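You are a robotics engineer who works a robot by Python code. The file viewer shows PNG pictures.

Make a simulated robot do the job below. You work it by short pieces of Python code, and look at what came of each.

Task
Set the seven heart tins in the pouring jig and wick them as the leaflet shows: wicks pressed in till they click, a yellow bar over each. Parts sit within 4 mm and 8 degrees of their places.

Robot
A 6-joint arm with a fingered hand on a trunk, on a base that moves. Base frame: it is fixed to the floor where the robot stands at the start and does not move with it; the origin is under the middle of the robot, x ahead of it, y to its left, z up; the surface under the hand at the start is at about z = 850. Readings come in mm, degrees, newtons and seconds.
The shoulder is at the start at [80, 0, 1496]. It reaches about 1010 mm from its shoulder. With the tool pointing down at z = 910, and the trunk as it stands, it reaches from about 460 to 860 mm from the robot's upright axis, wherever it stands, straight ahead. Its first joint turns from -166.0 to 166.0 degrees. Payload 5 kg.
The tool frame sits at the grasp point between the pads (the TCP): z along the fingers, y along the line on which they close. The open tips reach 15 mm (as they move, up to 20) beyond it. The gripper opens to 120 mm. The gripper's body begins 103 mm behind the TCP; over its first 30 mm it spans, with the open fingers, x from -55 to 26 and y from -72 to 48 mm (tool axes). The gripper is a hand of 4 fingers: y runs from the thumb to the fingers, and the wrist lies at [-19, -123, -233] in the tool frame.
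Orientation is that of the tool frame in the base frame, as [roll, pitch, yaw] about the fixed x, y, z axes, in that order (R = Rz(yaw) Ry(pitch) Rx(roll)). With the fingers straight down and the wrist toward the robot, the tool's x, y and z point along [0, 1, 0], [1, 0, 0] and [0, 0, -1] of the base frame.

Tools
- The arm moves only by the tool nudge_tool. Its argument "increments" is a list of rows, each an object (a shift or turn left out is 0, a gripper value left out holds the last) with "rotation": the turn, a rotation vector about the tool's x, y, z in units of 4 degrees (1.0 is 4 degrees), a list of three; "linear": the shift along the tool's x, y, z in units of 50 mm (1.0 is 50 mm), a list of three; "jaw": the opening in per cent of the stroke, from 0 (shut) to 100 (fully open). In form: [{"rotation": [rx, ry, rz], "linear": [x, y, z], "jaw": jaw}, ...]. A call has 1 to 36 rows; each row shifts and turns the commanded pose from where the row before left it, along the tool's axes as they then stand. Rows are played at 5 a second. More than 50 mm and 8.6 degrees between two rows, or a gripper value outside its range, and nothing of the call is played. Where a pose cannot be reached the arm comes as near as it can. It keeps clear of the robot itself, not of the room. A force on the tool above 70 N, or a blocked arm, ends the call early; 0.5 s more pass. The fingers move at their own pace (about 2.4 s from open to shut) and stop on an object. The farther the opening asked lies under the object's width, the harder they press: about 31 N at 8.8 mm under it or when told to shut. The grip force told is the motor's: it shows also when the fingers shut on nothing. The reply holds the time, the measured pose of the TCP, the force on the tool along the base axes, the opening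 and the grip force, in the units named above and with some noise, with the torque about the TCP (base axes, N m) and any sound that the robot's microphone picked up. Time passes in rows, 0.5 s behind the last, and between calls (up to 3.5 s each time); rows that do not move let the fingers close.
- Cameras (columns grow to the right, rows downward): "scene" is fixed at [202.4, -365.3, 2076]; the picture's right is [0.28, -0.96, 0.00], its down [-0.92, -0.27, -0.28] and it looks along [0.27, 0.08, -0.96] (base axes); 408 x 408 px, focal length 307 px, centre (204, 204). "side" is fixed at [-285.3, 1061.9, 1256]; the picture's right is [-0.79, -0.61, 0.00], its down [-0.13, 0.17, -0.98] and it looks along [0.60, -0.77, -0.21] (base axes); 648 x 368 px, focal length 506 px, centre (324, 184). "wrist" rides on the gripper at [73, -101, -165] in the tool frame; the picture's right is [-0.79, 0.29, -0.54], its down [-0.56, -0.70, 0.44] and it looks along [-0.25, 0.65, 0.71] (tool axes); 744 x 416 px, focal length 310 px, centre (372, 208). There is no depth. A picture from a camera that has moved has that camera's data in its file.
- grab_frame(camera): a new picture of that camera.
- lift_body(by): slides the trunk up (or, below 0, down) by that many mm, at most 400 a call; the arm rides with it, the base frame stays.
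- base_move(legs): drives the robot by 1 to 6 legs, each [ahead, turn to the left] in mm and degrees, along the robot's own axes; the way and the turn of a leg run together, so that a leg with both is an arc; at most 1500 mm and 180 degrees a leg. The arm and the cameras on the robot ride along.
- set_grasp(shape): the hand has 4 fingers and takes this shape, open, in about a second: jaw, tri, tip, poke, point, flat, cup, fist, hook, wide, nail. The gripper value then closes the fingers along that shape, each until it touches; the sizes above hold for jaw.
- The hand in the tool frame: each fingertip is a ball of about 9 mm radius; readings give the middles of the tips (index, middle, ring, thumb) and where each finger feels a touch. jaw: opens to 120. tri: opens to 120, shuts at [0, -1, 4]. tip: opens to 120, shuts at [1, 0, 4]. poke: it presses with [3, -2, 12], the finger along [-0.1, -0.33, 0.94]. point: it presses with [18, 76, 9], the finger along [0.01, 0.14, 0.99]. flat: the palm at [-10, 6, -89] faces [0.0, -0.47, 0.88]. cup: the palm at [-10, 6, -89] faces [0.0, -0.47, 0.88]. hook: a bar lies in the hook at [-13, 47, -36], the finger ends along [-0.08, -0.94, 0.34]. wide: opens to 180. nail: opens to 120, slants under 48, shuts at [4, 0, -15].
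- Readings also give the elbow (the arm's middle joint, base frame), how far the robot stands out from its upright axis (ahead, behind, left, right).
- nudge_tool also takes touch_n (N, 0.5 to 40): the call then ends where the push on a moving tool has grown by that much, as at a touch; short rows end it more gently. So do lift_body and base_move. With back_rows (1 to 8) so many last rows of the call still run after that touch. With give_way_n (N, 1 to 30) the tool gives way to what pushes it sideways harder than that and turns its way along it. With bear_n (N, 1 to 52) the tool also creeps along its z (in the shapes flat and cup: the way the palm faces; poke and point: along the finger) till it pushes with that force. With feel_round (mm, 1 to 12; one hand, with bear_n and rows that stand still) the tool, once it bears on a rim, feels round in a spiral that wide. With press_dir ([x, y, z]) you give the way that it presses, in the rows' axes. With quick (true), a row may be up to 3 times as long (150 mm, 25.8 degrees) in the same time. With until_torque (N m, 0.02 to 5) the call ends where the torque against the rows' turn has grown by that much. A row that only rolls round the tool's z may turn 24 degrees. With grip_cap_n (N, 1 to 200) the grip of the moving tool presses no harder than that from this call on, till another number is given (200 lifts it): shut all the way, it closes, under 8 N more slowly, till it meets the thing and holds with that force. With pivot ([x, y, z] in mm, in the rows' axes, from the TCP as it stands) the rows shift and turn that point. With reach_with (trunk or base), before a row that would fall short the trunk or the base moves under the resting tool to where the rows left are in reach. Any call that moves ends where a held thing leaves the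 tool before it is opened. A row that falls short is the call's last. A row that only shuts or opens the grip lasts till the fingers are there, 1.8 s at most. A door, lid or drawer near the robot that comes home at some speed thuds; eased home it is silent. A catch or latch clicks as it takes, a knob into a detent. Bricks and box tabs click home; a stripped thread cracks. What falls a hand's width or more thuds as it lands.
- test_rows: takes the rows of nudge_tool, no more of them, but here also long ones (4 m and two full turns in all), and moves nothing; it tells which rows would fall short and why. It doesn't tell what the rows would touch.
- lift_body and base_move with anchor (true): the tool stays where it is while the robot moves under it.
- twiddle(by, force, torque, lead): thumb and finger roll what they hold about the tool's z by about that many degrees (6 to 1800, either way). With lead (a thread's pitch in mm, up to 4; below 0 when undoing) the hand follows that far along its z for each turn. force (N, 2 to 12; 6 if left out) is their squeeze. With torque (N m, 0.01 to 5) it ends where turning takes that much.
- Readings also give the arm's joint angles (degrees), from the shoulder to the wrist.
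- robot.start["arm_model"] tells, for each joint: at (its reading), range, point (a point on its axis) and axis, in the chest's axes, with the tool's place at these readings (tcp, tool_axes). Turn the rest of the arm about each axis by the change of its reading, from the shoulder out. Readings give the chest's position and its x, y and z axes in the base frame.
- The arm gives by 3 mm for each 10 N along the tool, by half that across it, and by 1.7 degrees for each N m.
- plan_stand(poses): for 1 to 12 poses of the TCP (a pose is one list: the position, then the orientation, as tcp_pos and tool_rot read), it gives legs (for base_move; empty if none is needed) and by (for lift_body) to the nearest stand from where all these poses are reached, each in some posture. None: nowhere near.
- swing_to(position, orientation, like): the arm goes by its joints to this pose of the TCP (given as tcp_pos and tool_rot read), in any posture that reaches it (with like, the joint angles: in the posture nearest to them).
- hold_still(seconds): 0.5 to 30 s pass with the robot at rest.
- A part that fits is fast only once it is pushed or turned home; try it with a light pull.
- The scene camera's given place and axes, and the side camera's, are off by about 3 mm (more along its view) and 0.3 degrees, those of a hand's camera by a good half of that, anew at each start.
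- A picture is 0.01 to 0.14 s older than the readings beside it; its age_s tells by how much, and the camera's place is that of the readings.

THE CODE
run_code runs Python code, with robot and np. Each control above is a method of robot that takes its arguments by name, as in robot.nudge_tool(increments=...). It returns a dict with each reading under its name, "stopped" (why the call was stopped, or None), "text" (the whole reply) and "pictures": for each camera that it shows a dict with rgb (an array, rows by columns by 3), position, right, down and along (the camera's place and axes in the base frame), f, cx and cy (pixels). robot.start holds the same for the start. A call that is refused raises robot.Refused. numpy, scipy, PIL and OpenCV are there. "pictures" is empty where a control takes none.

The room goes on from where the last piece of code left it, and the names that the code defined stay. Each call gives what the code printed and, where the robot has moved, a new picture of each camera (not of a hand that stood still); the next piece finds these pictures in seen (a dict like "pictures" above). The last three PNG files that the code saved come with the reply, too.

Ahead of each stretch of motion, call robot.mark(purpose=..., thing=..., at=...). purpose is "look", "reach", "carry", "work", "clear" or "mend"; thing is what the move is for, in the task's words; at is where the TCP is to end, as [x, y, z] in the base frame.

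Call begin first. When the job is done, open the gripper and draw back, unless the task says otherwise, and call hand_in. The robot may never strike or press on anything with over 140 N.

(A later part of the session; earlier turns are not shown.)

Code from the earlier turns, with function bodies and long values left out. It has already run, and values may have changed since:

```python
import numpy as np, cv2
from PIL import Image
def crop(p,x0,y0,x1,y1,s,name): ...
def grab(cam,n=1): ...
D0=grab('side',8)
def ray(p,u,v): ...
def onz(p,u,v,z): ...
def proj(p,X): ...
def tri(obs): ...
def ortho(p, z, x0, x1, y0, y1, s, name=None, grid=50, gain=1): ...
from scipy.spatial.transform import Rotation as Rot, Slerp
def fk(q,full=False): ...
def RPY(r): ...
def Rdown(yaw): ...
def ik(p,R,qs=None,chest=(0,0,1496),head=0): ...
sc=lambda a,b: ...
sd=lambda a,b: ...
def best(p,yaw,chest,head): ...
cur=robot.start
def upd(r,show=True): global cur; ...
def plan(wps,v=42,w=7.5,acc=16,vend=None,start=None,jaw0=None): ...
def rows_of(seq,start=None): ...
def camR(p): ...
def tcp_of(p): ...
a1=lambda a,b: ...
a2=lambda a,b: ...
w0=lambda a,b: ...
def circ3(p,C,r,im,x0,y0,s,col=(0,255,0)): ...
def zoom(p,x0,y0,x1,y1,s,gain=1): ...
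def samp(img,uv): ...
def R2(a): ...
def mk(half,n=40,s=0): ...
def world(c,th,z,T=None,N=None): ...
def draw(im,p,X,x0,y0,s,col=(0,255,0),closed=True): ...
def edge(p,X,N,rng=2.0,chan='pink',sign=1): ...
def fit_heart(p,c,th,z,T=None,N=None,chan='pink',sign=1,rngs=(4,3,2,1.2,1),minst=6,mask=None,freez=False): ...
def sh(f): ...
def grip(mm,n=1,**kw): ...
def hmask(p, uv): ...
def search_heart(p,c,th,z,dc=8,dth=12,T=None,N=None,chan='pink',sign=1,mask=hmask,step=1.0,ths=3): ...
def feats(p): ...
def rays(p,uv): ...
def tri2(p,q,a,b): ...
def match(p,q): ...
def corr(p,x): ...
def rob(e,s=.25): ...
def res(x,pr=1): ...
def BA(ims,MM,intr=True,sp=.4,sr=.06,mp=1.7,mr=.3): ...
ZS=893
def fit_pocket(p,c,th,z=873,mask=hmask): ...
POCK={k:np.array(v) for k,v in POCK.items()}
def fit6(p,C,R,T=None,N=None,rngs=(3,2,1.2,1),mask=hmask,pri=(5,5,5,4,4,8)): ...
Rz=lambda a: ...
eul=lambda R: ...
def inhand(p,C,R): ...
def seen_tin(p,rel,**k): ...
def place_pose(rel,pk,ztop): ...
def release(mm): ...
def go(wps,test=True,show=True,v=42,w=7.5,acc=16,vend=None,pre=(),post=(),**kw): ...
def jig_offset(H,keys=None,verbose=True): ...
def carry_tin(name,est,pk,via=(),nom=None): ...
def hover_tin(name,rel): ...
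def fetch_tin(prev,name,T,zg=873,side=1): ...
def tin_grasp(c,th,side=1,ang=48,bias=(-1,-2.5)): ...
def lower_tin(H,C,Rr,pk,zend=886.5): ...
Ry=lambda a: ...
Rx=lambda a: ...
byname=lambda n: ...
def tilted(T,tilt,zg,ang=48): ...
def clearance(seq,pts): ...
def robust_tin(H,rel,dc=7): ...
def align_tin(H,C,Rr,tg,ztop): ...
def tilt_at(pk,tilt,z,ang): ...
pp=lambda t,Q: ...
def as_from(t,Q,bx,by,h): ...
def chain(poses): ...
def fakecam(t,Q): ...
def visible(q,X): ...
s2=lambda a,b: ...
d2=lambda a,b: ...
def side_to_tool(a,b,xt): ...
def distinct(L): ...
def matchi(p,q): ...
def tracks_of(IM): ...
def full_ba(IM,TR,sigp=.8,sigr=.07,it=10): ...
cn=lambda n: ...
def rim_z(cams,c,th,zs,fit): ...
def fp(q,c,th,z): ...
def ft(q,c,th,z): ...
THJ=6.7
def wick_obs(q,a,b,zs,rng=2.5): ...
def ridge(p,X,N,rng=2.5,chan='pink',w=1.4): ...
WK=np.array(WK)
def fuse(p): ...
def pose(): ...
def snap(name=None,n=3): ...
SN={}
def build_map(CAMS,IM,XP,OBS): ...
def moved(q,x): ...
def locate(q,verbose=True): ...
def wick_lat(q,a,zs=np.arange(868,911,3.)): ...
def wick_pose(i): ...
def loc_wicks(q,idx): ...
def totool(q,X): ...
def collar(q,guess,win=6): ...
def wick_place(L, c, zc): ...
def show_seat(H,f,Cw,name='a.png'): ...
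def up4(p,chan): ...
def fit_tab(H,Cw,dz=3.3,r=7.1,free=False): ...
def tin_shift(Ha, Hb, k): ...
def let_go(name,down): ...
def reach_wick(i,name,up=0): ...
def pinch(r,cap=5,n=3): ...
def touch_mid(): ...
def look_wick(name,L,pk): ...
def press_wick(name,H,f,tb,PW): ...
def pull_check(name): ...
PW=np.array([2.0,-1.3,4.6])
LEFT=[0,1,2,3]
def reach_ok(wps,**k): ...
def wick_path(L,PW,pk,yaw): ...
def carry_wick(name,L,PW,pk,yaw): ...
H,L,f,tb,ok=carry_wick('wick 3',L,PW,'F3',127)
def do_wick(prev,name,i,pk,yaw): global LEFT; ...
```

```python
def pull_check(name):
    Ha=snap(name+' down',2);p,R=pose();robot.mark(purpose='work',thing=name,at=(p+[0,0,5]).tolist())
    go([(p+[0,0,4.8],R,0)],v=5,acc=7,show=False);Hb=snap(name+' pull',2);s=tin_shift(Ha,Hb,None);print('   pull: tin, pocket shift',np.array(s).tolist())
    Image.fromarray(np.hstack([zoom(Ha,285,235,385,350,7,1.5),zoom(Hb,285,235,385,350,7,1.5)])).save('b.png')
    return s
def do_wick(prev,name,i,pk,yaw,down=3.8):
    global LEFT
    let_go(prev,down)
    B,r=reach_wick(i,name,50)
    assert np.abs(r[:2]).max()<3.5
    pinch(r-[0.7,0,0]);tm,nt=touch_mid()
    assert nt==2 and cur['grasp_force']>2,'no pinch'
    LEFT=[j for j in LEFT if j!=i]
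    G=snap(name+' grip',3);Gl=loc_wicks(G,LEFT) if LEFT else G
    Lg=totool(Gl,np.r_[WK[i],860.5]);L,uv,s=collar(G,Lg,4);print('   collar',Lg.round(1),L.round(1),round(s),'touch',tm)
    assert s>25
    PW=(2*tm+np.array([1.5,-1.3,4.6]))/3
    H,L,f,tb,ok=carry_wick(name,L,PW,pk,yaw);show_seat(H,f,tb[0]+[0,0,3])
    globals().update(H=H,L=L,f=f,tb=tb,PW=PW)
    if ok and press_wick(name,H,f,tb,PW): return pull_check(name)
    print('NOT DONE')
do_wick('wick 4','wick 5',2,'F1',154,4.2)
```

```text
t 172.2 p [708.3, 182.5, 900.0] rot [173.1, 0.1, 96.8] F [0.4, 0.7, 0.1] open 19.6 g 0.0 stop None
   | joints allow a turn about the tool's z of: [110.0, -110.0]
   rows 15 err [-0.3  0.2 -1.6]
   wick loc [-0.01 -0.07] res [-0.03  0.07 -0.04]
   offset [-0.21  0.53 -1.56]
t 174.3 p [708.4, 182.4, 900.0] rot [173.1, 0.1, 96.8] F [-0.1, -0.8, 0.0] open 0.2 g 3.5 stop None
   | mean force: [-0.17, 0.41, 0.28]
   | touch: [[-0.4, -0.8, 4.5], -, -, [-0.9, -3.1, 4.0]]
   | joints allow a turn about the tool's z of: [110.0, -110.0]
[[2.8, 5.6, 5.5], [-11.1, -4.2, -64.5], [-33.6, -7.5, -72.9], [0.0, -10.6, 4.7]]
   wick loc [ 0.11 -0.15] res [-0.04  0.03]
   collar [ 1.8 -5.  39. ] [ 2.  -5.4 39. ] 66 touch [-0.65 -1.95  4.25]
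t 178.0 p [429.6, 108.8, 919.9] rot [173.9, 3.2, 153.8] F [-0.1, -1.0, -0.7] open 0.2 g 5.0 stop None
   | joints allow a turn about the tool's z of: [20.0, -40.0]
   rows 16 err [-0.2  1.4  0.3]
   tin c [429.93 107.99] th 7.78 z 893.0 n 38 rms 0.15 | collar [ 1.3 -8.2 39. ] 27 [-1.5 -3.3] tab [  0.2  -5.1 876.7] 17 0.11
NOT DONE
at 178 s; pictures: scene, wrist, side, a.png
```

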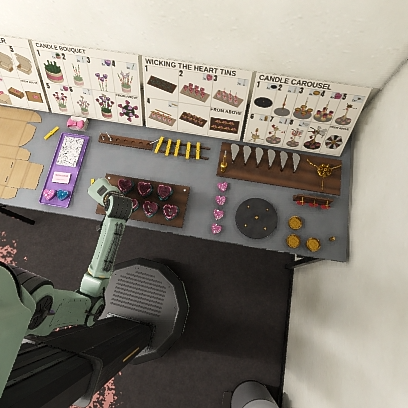

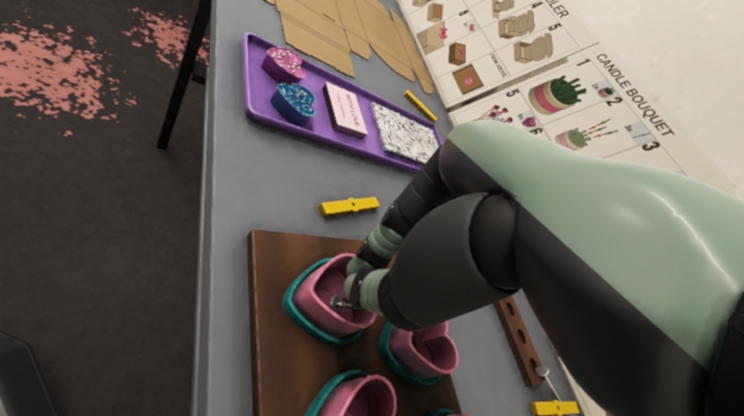

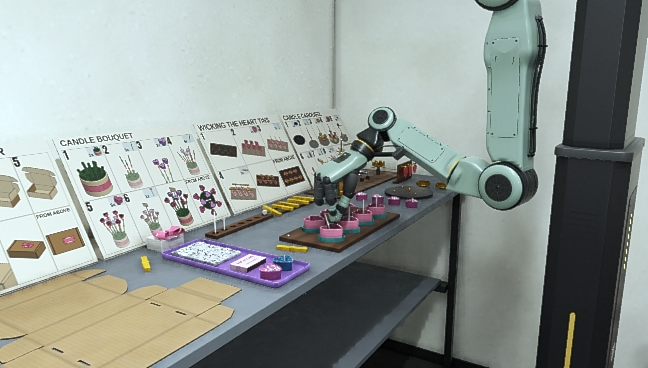

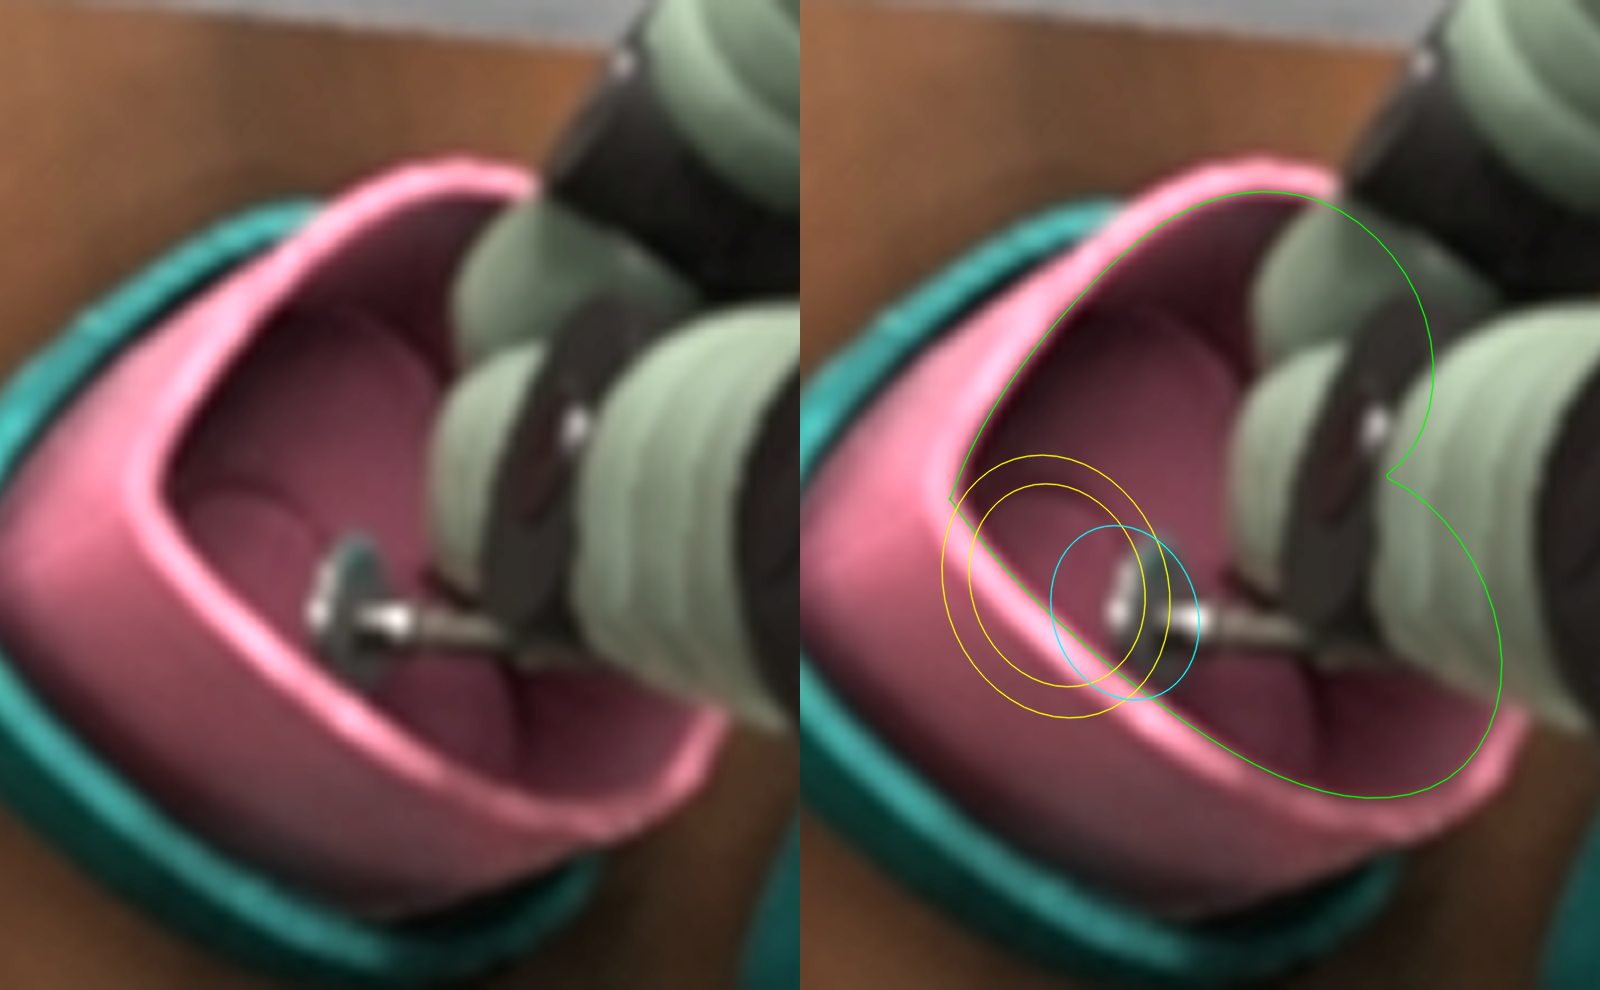

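```python
Ha=SN['wick 5 hover'];p,R=pose()
robot.mark(purpose='mend',thing='wick 5',at=[460,85,912])
go([(p+[0,0,18],R,8),(p+[26,-20,30],Rdown(148)@Rx(-5),0,20)],v=16,acc=8)
Hb=snap('w5 look',5)
crop(Hb,255,215,415,345,8,'a.png');D=grab('side',6);crop(D,305,195,365,250,16,'b.png')
print(sh(fit_heart(Hb,POCK['F1'],THJ,ZS,mask=hmask)))
```

```text
t 179.7 p [456.6, 87.0, 949.8] rot [175.1, 0.1, 148.2] F [-0.2, -0.7, 0.1] open 18.9 g 0.0 stop None
   | joints allow a turn about the tool's z of: [120.0, -30.0]
   rows 6 err [ 1.  -1.7  0.1]
c [430.21 106.66] th 7.43 z 893.0 n 76 rms 0.15
at 180 s; pictures: scene, wrist, side, a.png, b.png
```

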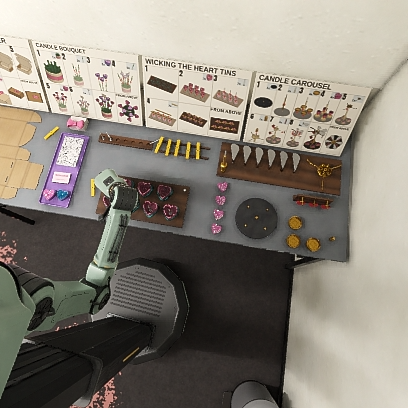

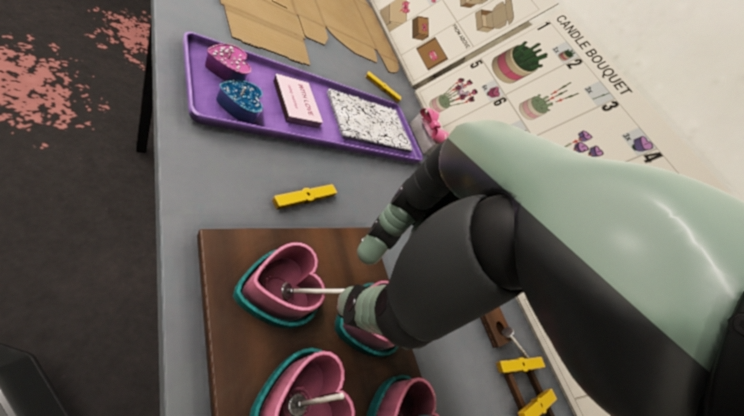

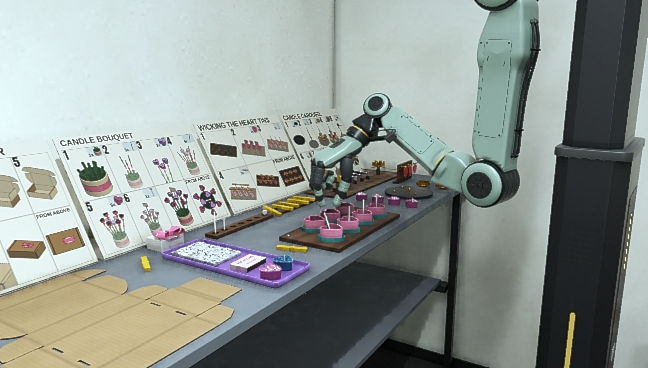

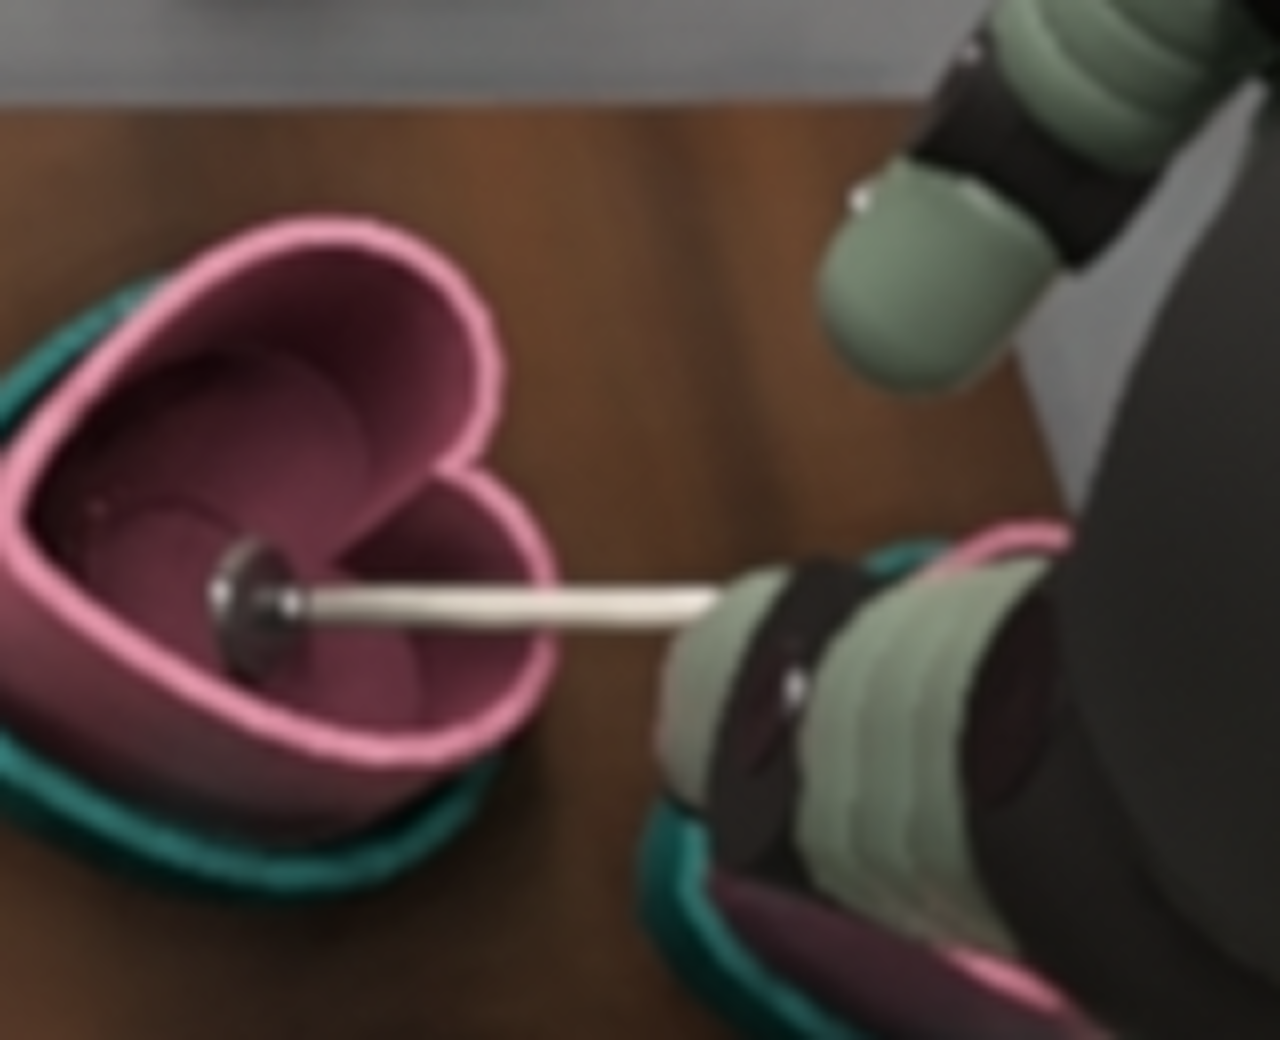

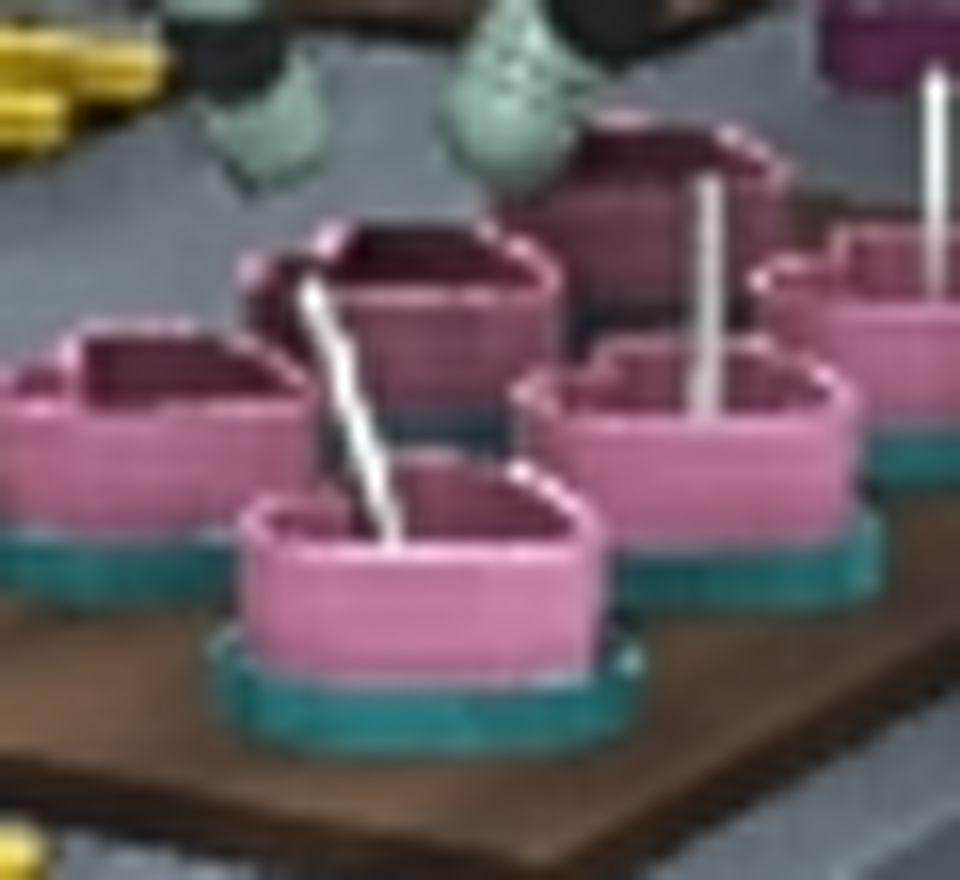

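```python
# refine the fixed side camera on things whose places are known
def side_fit():
    P3=[np.r_[WK[0],858],np.r_[WK[6],858],np.r_[WK[6],916],np.r_[WK[0],916],np.array([530.9,156.3,865]),np.array([568.5,-165.5,865])]
    U_=[(170+228/5,100+664/5),None,(170+470/5,100+480/5),(170+223/5,100+560/5),(170+593/5,100+677/5),(170+899/5,100+537/5)]
    for X,u in zip(P3,U_):
        if u: print(np.round(np.array(u)-proj(D0,X),2))
side_fit()
print('F2 wick top',np.array([305+708/16,195+178/16])-proj(D0,[439,24.5,926]),'F3',np.array([305+936/16,195+70/16])-proj(D0,[447.8,-56.9,926]))
print(onz(Hb,286.2,290.6,871.5),onz(Hb,321.4,291.0,894.2))
print(tri([(Hb,255+290/8,215+603/8),(Ha,285+(395+100)/9,235+620/9)]))
fb=fit_heart(Hb,POCK['F1'],THJ,ZS,mask=hmask);fa=fit_heart(Ha,POCK['F1'],THJ,ZS,mask=hmask)
Ha2=moved(Ha,np.r_[fb['c']-fa['c'],0,0,0,0]);print(tri([(Hb,255+290/8,215+603/8),(Ha2,285+(395+100)/9,235+620/9)]))
im=zoom(Hb,255,215,415,345,8,1.3);A_=onz(Hb,286.2,290.6,871.5);B_=onz(Hb,321.4,291.0,894.2);d=(B_-A_)/np.linalg.norm(B_-A_);print(d,np.linalg.norm(B_-A_),A_+59*d)
print('side top',np.array([305+308/16,195+280/16])-proj(D0,A_+59*d),'side mid',np.array([305+397/16,195+540/16])-proj(D0,A_+15*d))
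e1_=np.cross(d,[0,0,1]);e1_/=np.linalg.norm(e1_);e2_=np.cross(d,e1_);tt=np.linspace(0,2*np.pi,40)
draw(im,Hb,A_+7*(np.outer(np.cos(tt),e1_)+np.outer(np.sin(tt),e2_)),255,215,8);draw(im,Hb,np.array([A_,A_+59*d]),255,215,8,(255,0,0));Image.fromarray(im).save('a.png')
```

```text
[ 0.88 -1.47]
[ 0.82 -0.51]
[ 0.91 -0.46]
[0.23 0.43]
[0.22 0.41]
F2 wick top [ 0.51793317 -0.5304593 ] F3 [ 0.17942257 -0.78879432]
[435.46950021 102.8176412  871.5       ] [453.90827399  94.53223954 894.2       ]
(array([439.0293714 , 103.06663065, 873.1505712 ]), [array([-0.02, -0.88]), array([-0.04,  0.92])])
(array([438.13997888, 101.79787139, 875.00428   ]), [array([-0.02, -0.05]), array([0.01, 0.02])])
[ 0.60661533 -0.27258058  0.74680497] 30.3961553358134 [471.25980465  86.73538697 915.56149348]
side top [ 0.17438915 -1.09383388] side mid [ 0.22519735 -0.33843305]
at 180 s; pictures: a.png
```

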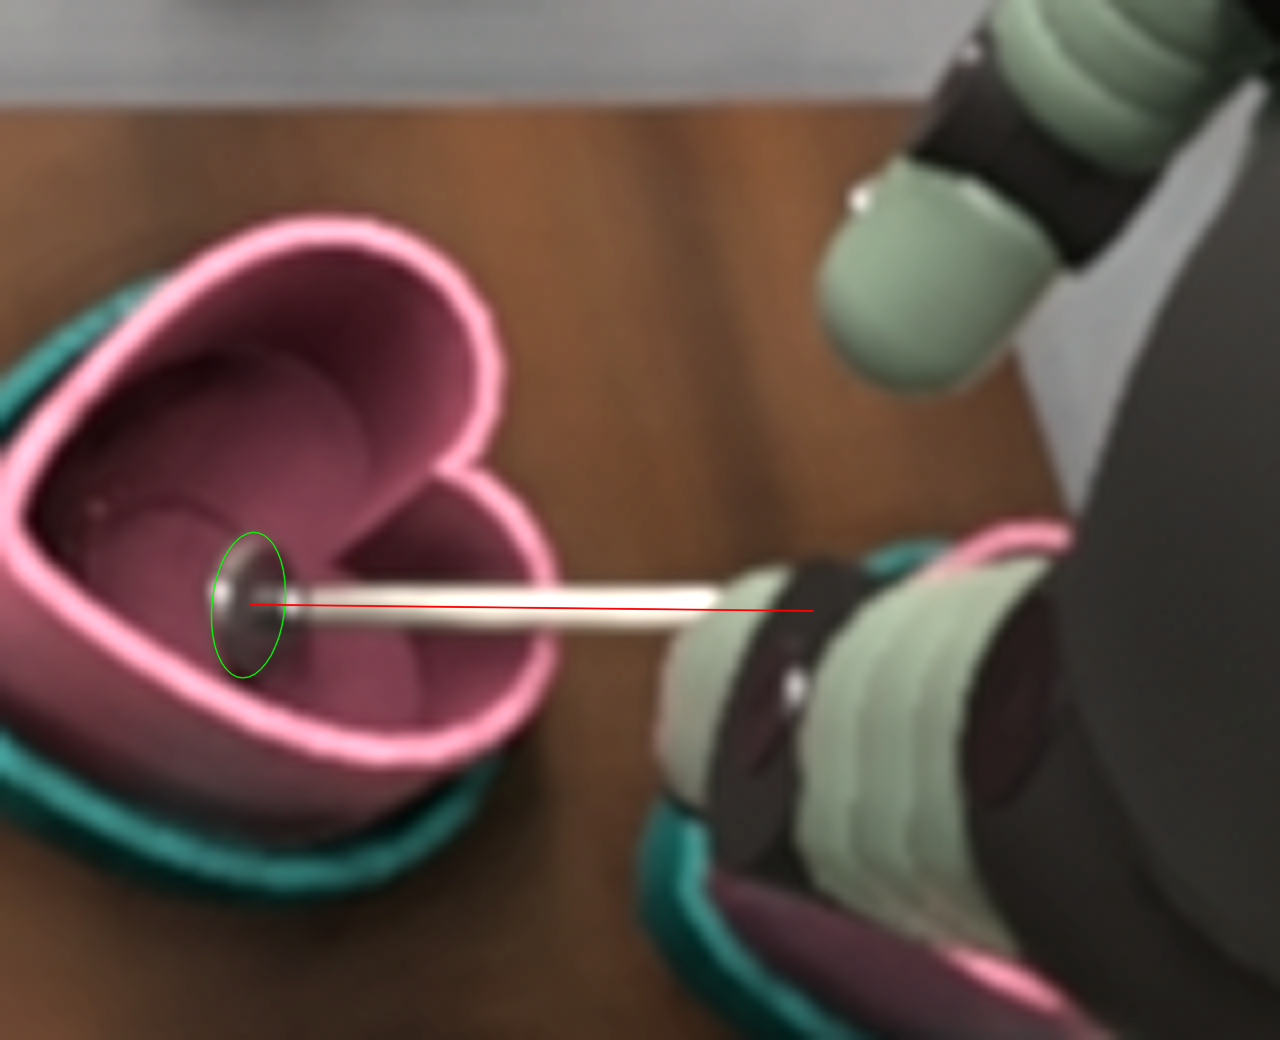

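```python
def frame_for(u_tool,down_world):
    # orientation that maps u_tool on down_world with the pinch axis level
    n=np.array([3,17.5,2.1]);n/=np.linalg.norm(n);u=np.array(u_tool,float);u-=n*(u@n);u/=np.linalg.norm(u)
    return n,u
NL=np.array([3,17.5,2.1]);NL/=np.linalg.norm(NL)
def stem_tool(beta):
    u=np.array([np.sin(np.radians(beta)),0,np.cos(np.radians(beta))]);u[1]=-(u[0]*NL[0]+u[2]*NL[2])/NL[1];return u/np.linalg.norm(u)
def orient(u,down,axis):
    A=np.array([u,NL,np.cross(u,NL)]).T;axis=axis-down*(axis@down);axis/=np.linalg.norm(axis);Bm=np.array([down,axis,np.cross(down,axis)]).T;return Bm@A.T
ax=np.array([-d[1],d[0],0]);ax/=np.linalg.norm(ax);u5=stem_tool(24)
Q5=orient(u5,-d,ax);print(eul(Q5),u5)
PN=np.array([2.5,-1.2,4.6]);t5=A_+46*d-Q5@PN
Q5b=orient(u5,np.array([0,0,-1.]),ax);t5b=np.r_[fb['c'],878+46]-Q5b@PN;print(eul(Q5b))
print(reach_ok([(t5+[0,0,25],Q5,8),(t5,Q5,0),(t5b,Q5b,0),(t5b-[0,0,12],Q5b,0),(t5b+[0,0,35],Q5b,0)]))
go([(t5+[6,-3,24],Q5,10),(t5,Q5,0,16)],v=16,acc=8,vend=4)
Hc=snap('w5 pre2',5);fc=fit_heart(Hc,POCK['F1'],THJ,ZS,mask=hmask);print(sh(fc))
Hc2=moved(Hc,np.r_[fb['c']-fc['c'],0,0,0,0])
im=zoom(Hc,280,215,420,335,9,1.3);draw(im,Hc2,A_+7*(np.outer(np.cos(tt),e1_)+np.outer(np.sin(tt),e2_)),280,215,9);draw(im,Hc2,np.array([A_,A_+59*d]),280,215,9,(255,0,0));draw(im,Hc2,world(fb['c'],fb['th'],ZS)[0],280,215,9);Image.fromarray(im).save('a.png')
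print(totool(Hc2,A_+46*d)-PN)
D=grab('side',6);crop(D,305,195,365,250,16,'b.png')
```

```text
[176.2 -17.5 145.7] [ 0.40034859 -0.17653491  0.89919766]
[168.9  23.6 145.3]
False
t 181.4 p [467.3, 90.4, 909.2] rot [176.3, -17.5, 145.5] F [0.8, -0.6, -0.2] open 17.8 g 0.1 stop None
   | joints allow a turn about the tool's z of: [110.0, -30.0]
   rows 7 err [-0.2  1.3  0.1]
c [429.81 107.11] th 6.97 z 893.0 n 75 rms 0.14
[-0.28268523 -0.80498421 -0.05990225]
at 181 s; pictures: scene, wrist, side, a.png, b.png
```

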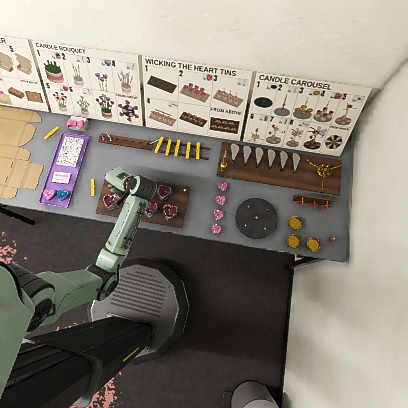

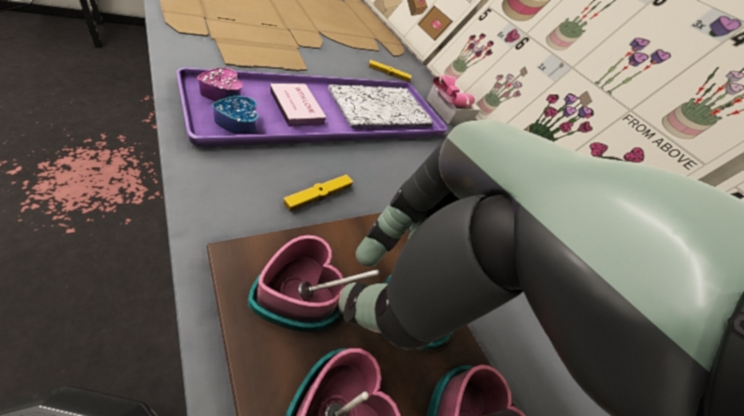

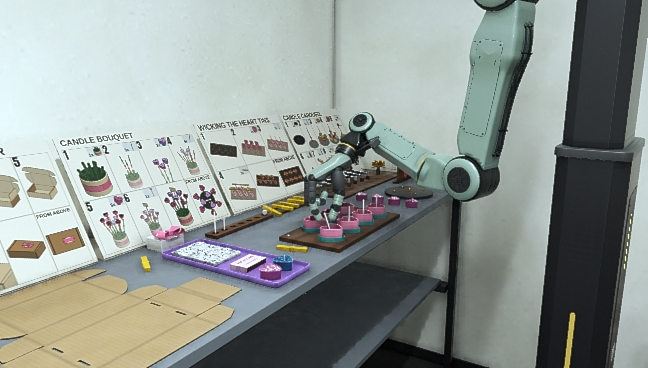

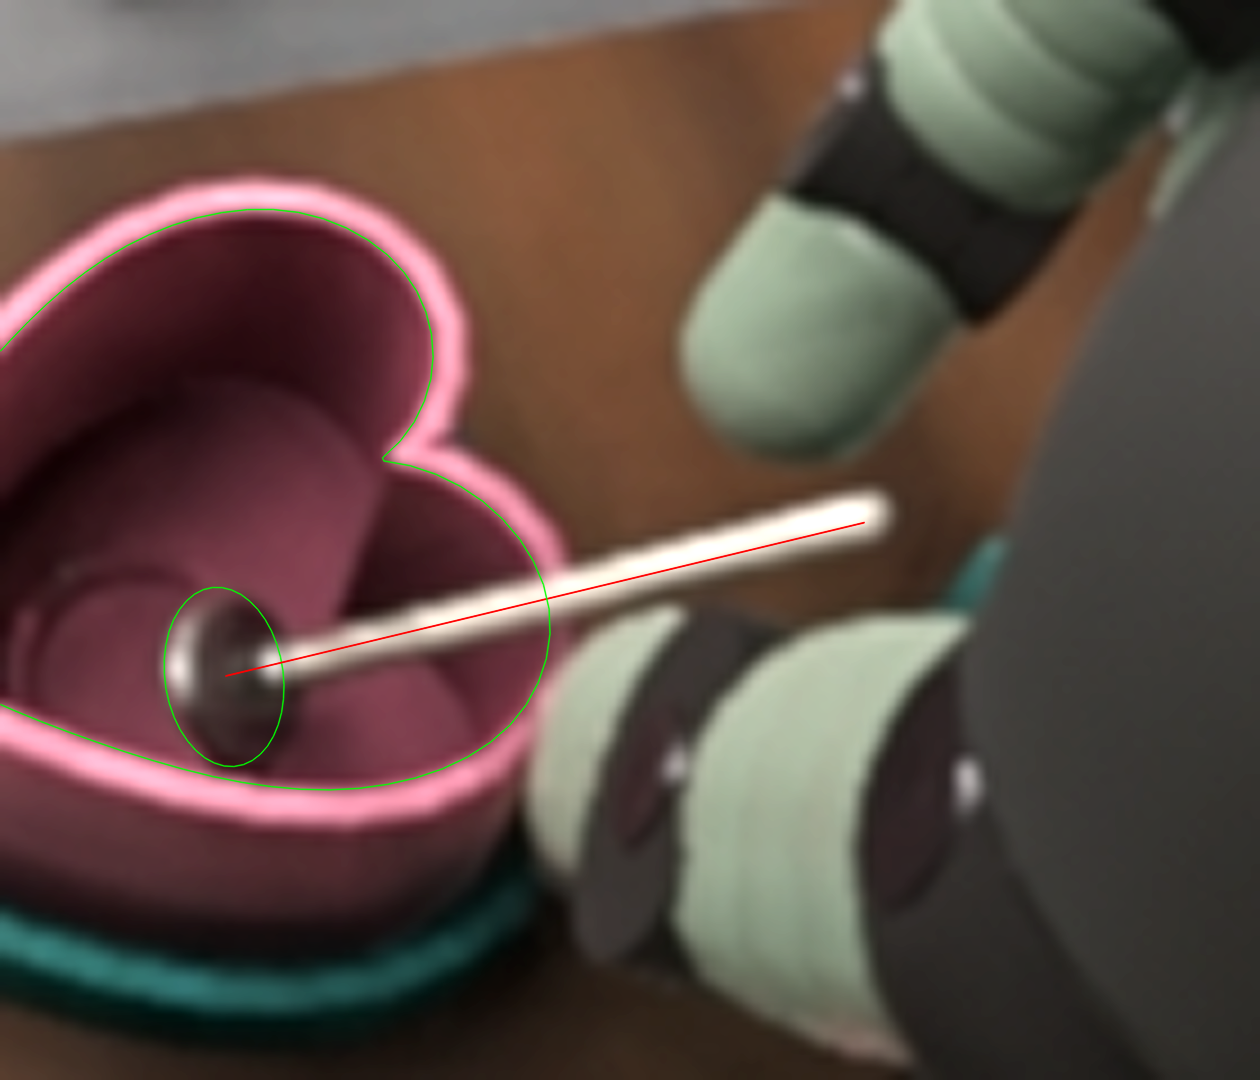

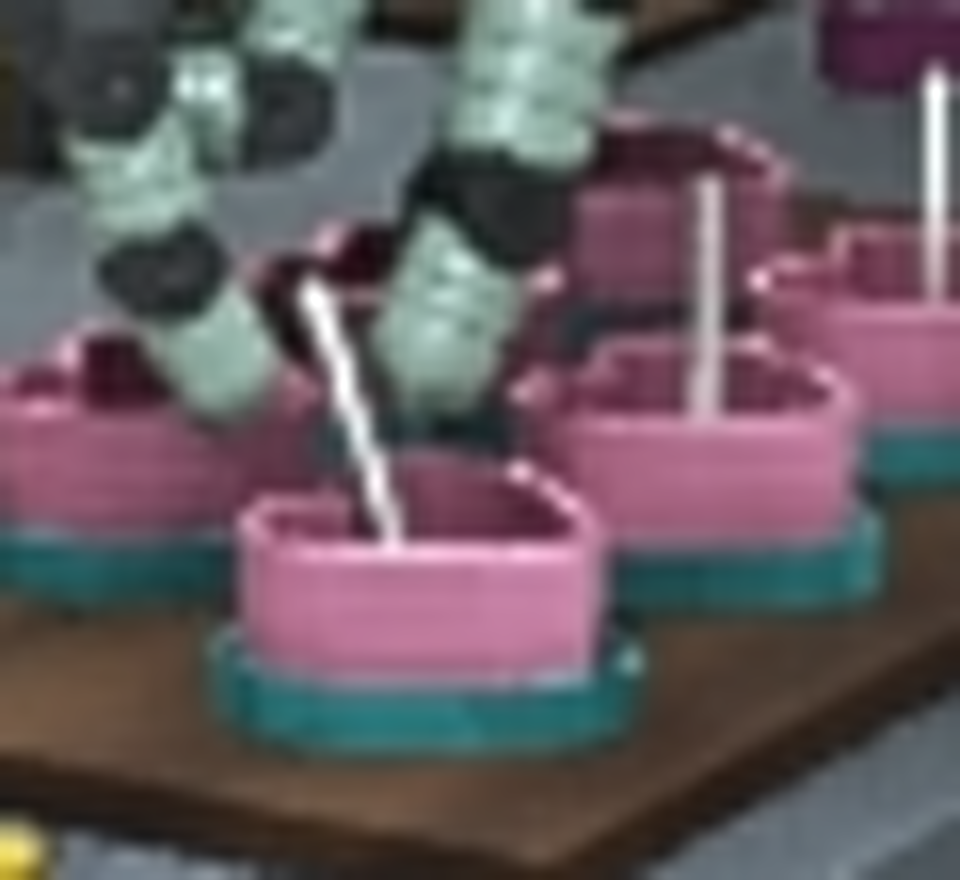

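```python
def upright_path(dy,zt=879):
    Qb=Rz(dy)@Q5b;tb_=np.r_[fb['c'],zt+46]-Qb@PN;p,R=pose()
    Qm=Slerp([0,1],Rot.from_matrix([R,Qb]))(.5).as_matrix();tm_=np.r_[(fb['c']+A_[:2])/2,878]-Qm@(PN+46*u5)
    return [(tm_,Qm,30),(tb_,Qb,0)]
for dy in (-70,-55,-40,-25,25,40,55):
    w_=upright_path(dy);tb_,Qb=w_[-1][:2]
    r=robot.test_rows(increments=rows_of(plan(w_+[(tb_-[4,0,12],Qb,0),(tb_+[0,0,35],Qb,0)])))['text'];print(dy,r[:110])
```

```text
-70 every row is in reach
fingertips at the last pose, as now bent (base frame): [[448.0, 101.0, 963.0], [419.0, 1
-55 would fall short: row 7, 8, 9, 10, 11 (row 7: the arm would meet the robot's body; short by 3.0 mm and 4.0 deg
-40 would fall short: row 7, 8, 9, 10 (row 7: the arm would meet the robot's body; short by 6.0 mm and 7.0 degrees
-25 would fall short: row 7, 8, 9 (row 7: the arm would meet the robot's body; short by 7.0 mm and 7.0 degrees; no
25 every row is in reach
fingertips at the last pose, as now bent (base frame): [[432.0, 123.0, 963.0], [417.0, 9
40 every row is in reach
fingertips at the last pose, as now bent (base frame): [[427.0, 123.0, 963.0], [420.0, 9
55 every row is in reach
fingertips at the last pose, as now bent (base frame): [[423.0, 122.0, 963.0], [424.0, 8
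at 181 s; pictures: scene, wrist, side
```

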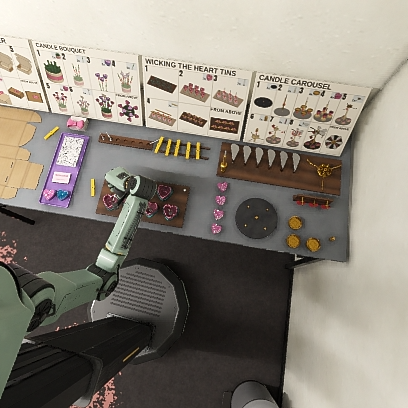

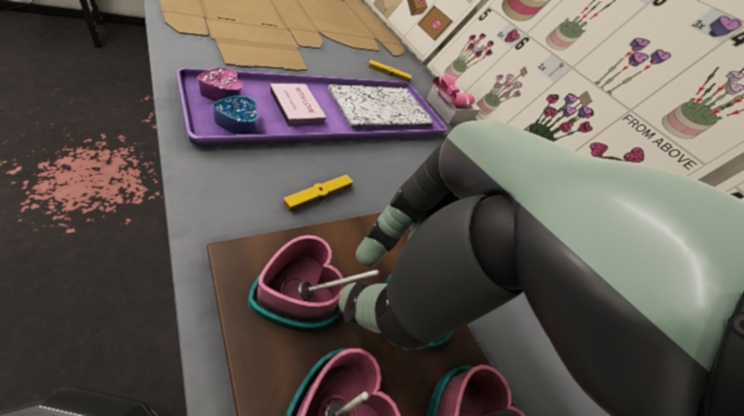

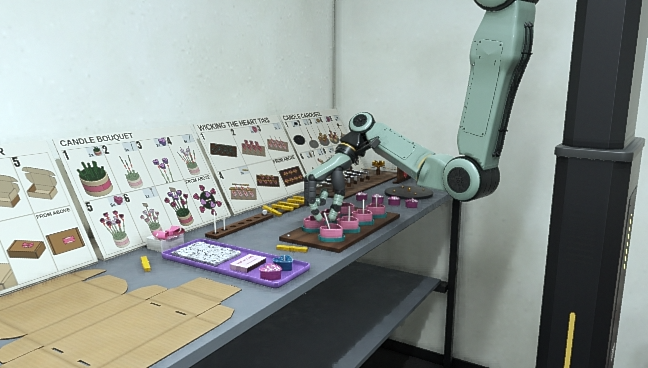

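```python
pinch([0.1,-0.4,0],cap=4.5);tm,nt=touch_mid();print(tm,nt)
G=snap('w5 grip2',4);crop(G,280,215,420,335,9,'a.png')
```

```text
t 183.7 p [468.2, 87.6, 909.5] rot [176.3, -17.5, 145.5] F [0.5, -1.1, -0.1] open 0.0 g 4.5 stop None
   | mean force: [-0.12, 0.1, -0.19]
   | touch: [[2.1, 0.8, 4.5], -, -, [1.0, -1.6, 3.8]]
   | joints allow a turn about the tool's z of: [110.0, -30.0]
[[3.3, 6.9, 5.3], [-11.3, -3.6, -66.7], [-32.8, -7.2, -74.4], [0.5, -10.4, 3.7]]
[ 1.55 -0.4   4.15] 2
at 184 s; pictures: scene, wrist, side, a.png
```

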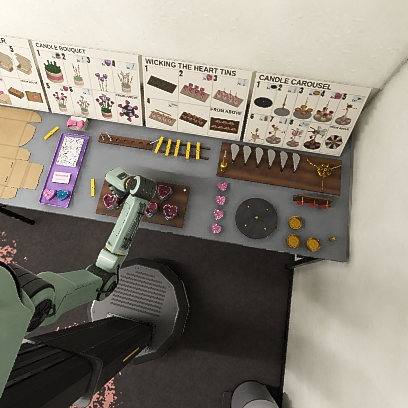

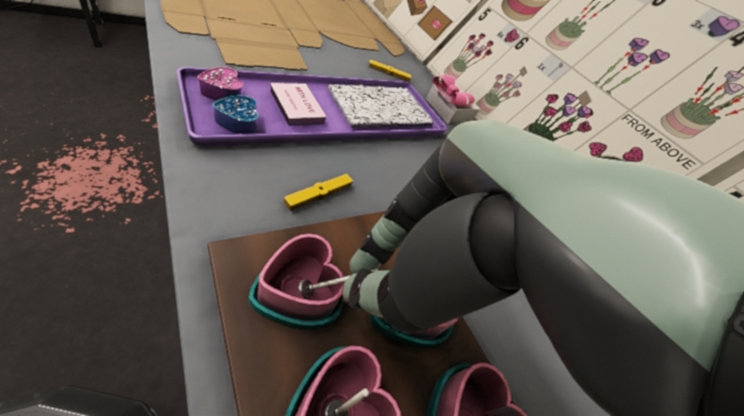

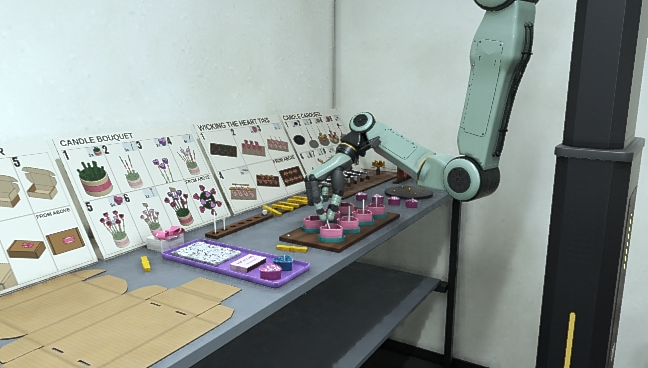

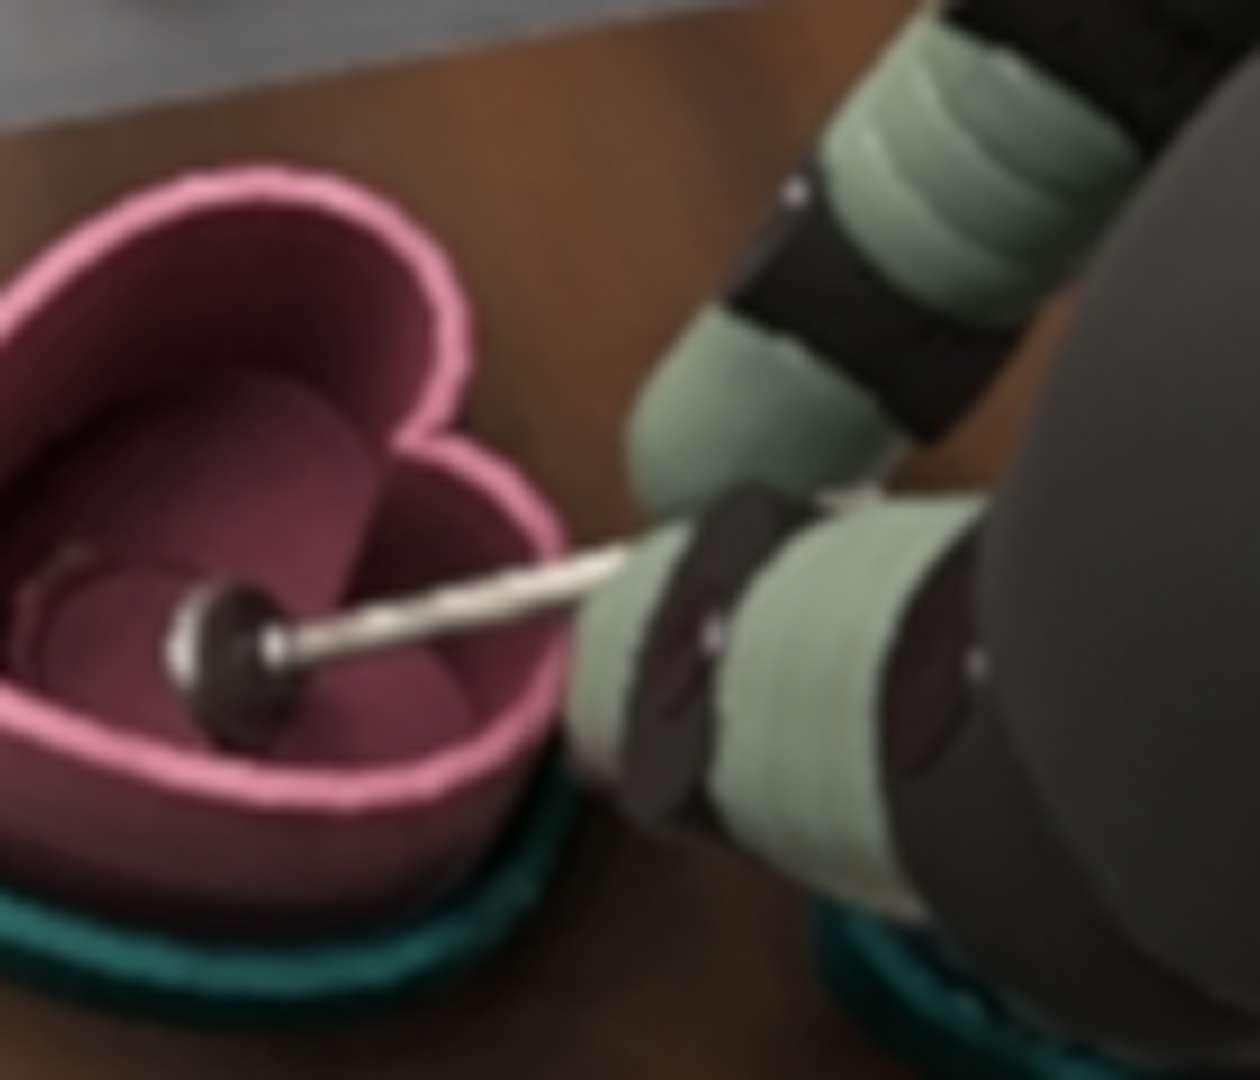

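```python
fg=fit_heart(G,POCK['F1'],THJ,ZS,mask=hmask);G2=moved(G,np.r_[fb['c']-fg['c'],0,0,0,0])
Lg=totool(G2,A_+4*d);L,uv,s=collar(G2,Lg,4);print(Lg,L,s);PW=np.array([1.7,-1.0,4.4]);len5=np.linalg.norm(L-PW);print(len5,totool(G2,A_))
def collar_len(q,guess,PW,ln,win=7):
    L,uv,s=collar(q,guess,win);t,R=q['tcp'];dd=R.T@ray(q,*uv);o=R.T@(q['position']-t)-PW;b=o@dd;k=-b+np.sqrt(b*b-o@o+ln*ln);return o+k*dd+PW,uv,s
go(upright_path(28,886),v=25,w=6,acc=8)
H=snap('w5 hover2',5);L2,uv,s=collar_len(H,L,PW,len5,8);f=fit_heart(H,POCK['F1'],THJ,ZS,mask=hmask);Cw=H['tcp'][0]+H['tcp'][1]@L2;tb=fit_tab(H,Cw)
print(L2,s,sh(f),Cw-np.r_[f['c'],0],tb[0]-np.r_[f['c'],0],tb[1:4])
def show_seat(H,f,Cw,name='a.png',x0=270):
    im=zoom(H,x0,235,x0+130,345,8,1.5);im2=im.copy();tt=np.linspace(0,2*np.pi,50)
    draw(im2,H,world(f['c'],f['th'],ZS)[0],x0,235,8)
    for r_ in (8.5,11): draw(im2,H,np.c_[f['c'][0]+r_*np.cos(tt),f['c'][1]+r_*np.sin(tt),0*tt+867],x0,235,8,(255,255,0))
    draw(im2,H,np.c_[Cw[0]+7*np.cos(tt),Cw[1]+7*np.sin(tt),0*tt+Cw[2]-3],x0,235,8,(0,255,255))
    Image.fromarray(np.hstack([im[:,:850],im2[:,:850]])).save(name)
show_seat(H,f,tb[0]+[0,0,3]);D=grab('side',6);crop(D,305,190,365,250,16,'b.png')
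```

```text
[19.30891055 -8.32758515 42.265457  ] [19.09271766 -7.5023502  42.265457  ] 64.14131
42.173214479002546 [20.9042258  -9.03671253 45.86436067]
t 186.6 p [429.4, 107.0, 937.9] rot [169.0, 23.4, 173.3] F [-1.7, -0.1, -0.6] open 0.0 g 4.2 stop None
   | touch: [[2.1, -1.0, 3.7], -, -, [1.3, -2.1, 4.1]]
   | joints allow a turn about the tool's z of: [0.0, -40.0]
   rows 12 err [-2.   0.4  0.9]
[18.26823909 -6.58006932 42.77885224] 61.895515 c [429.41 107.46] th 6.82 z 893.0 n 69 rms 0.20 [ -0.19039127   1.49888707 891.31976068] [  0.83946237   1.75794699 888.01976068] (np.float64(7.099607274016907), np.int64(12), np.float64(0.1628441617128717))
at 187 s; pictures: scene, wrist, side, a.png, b.png
```

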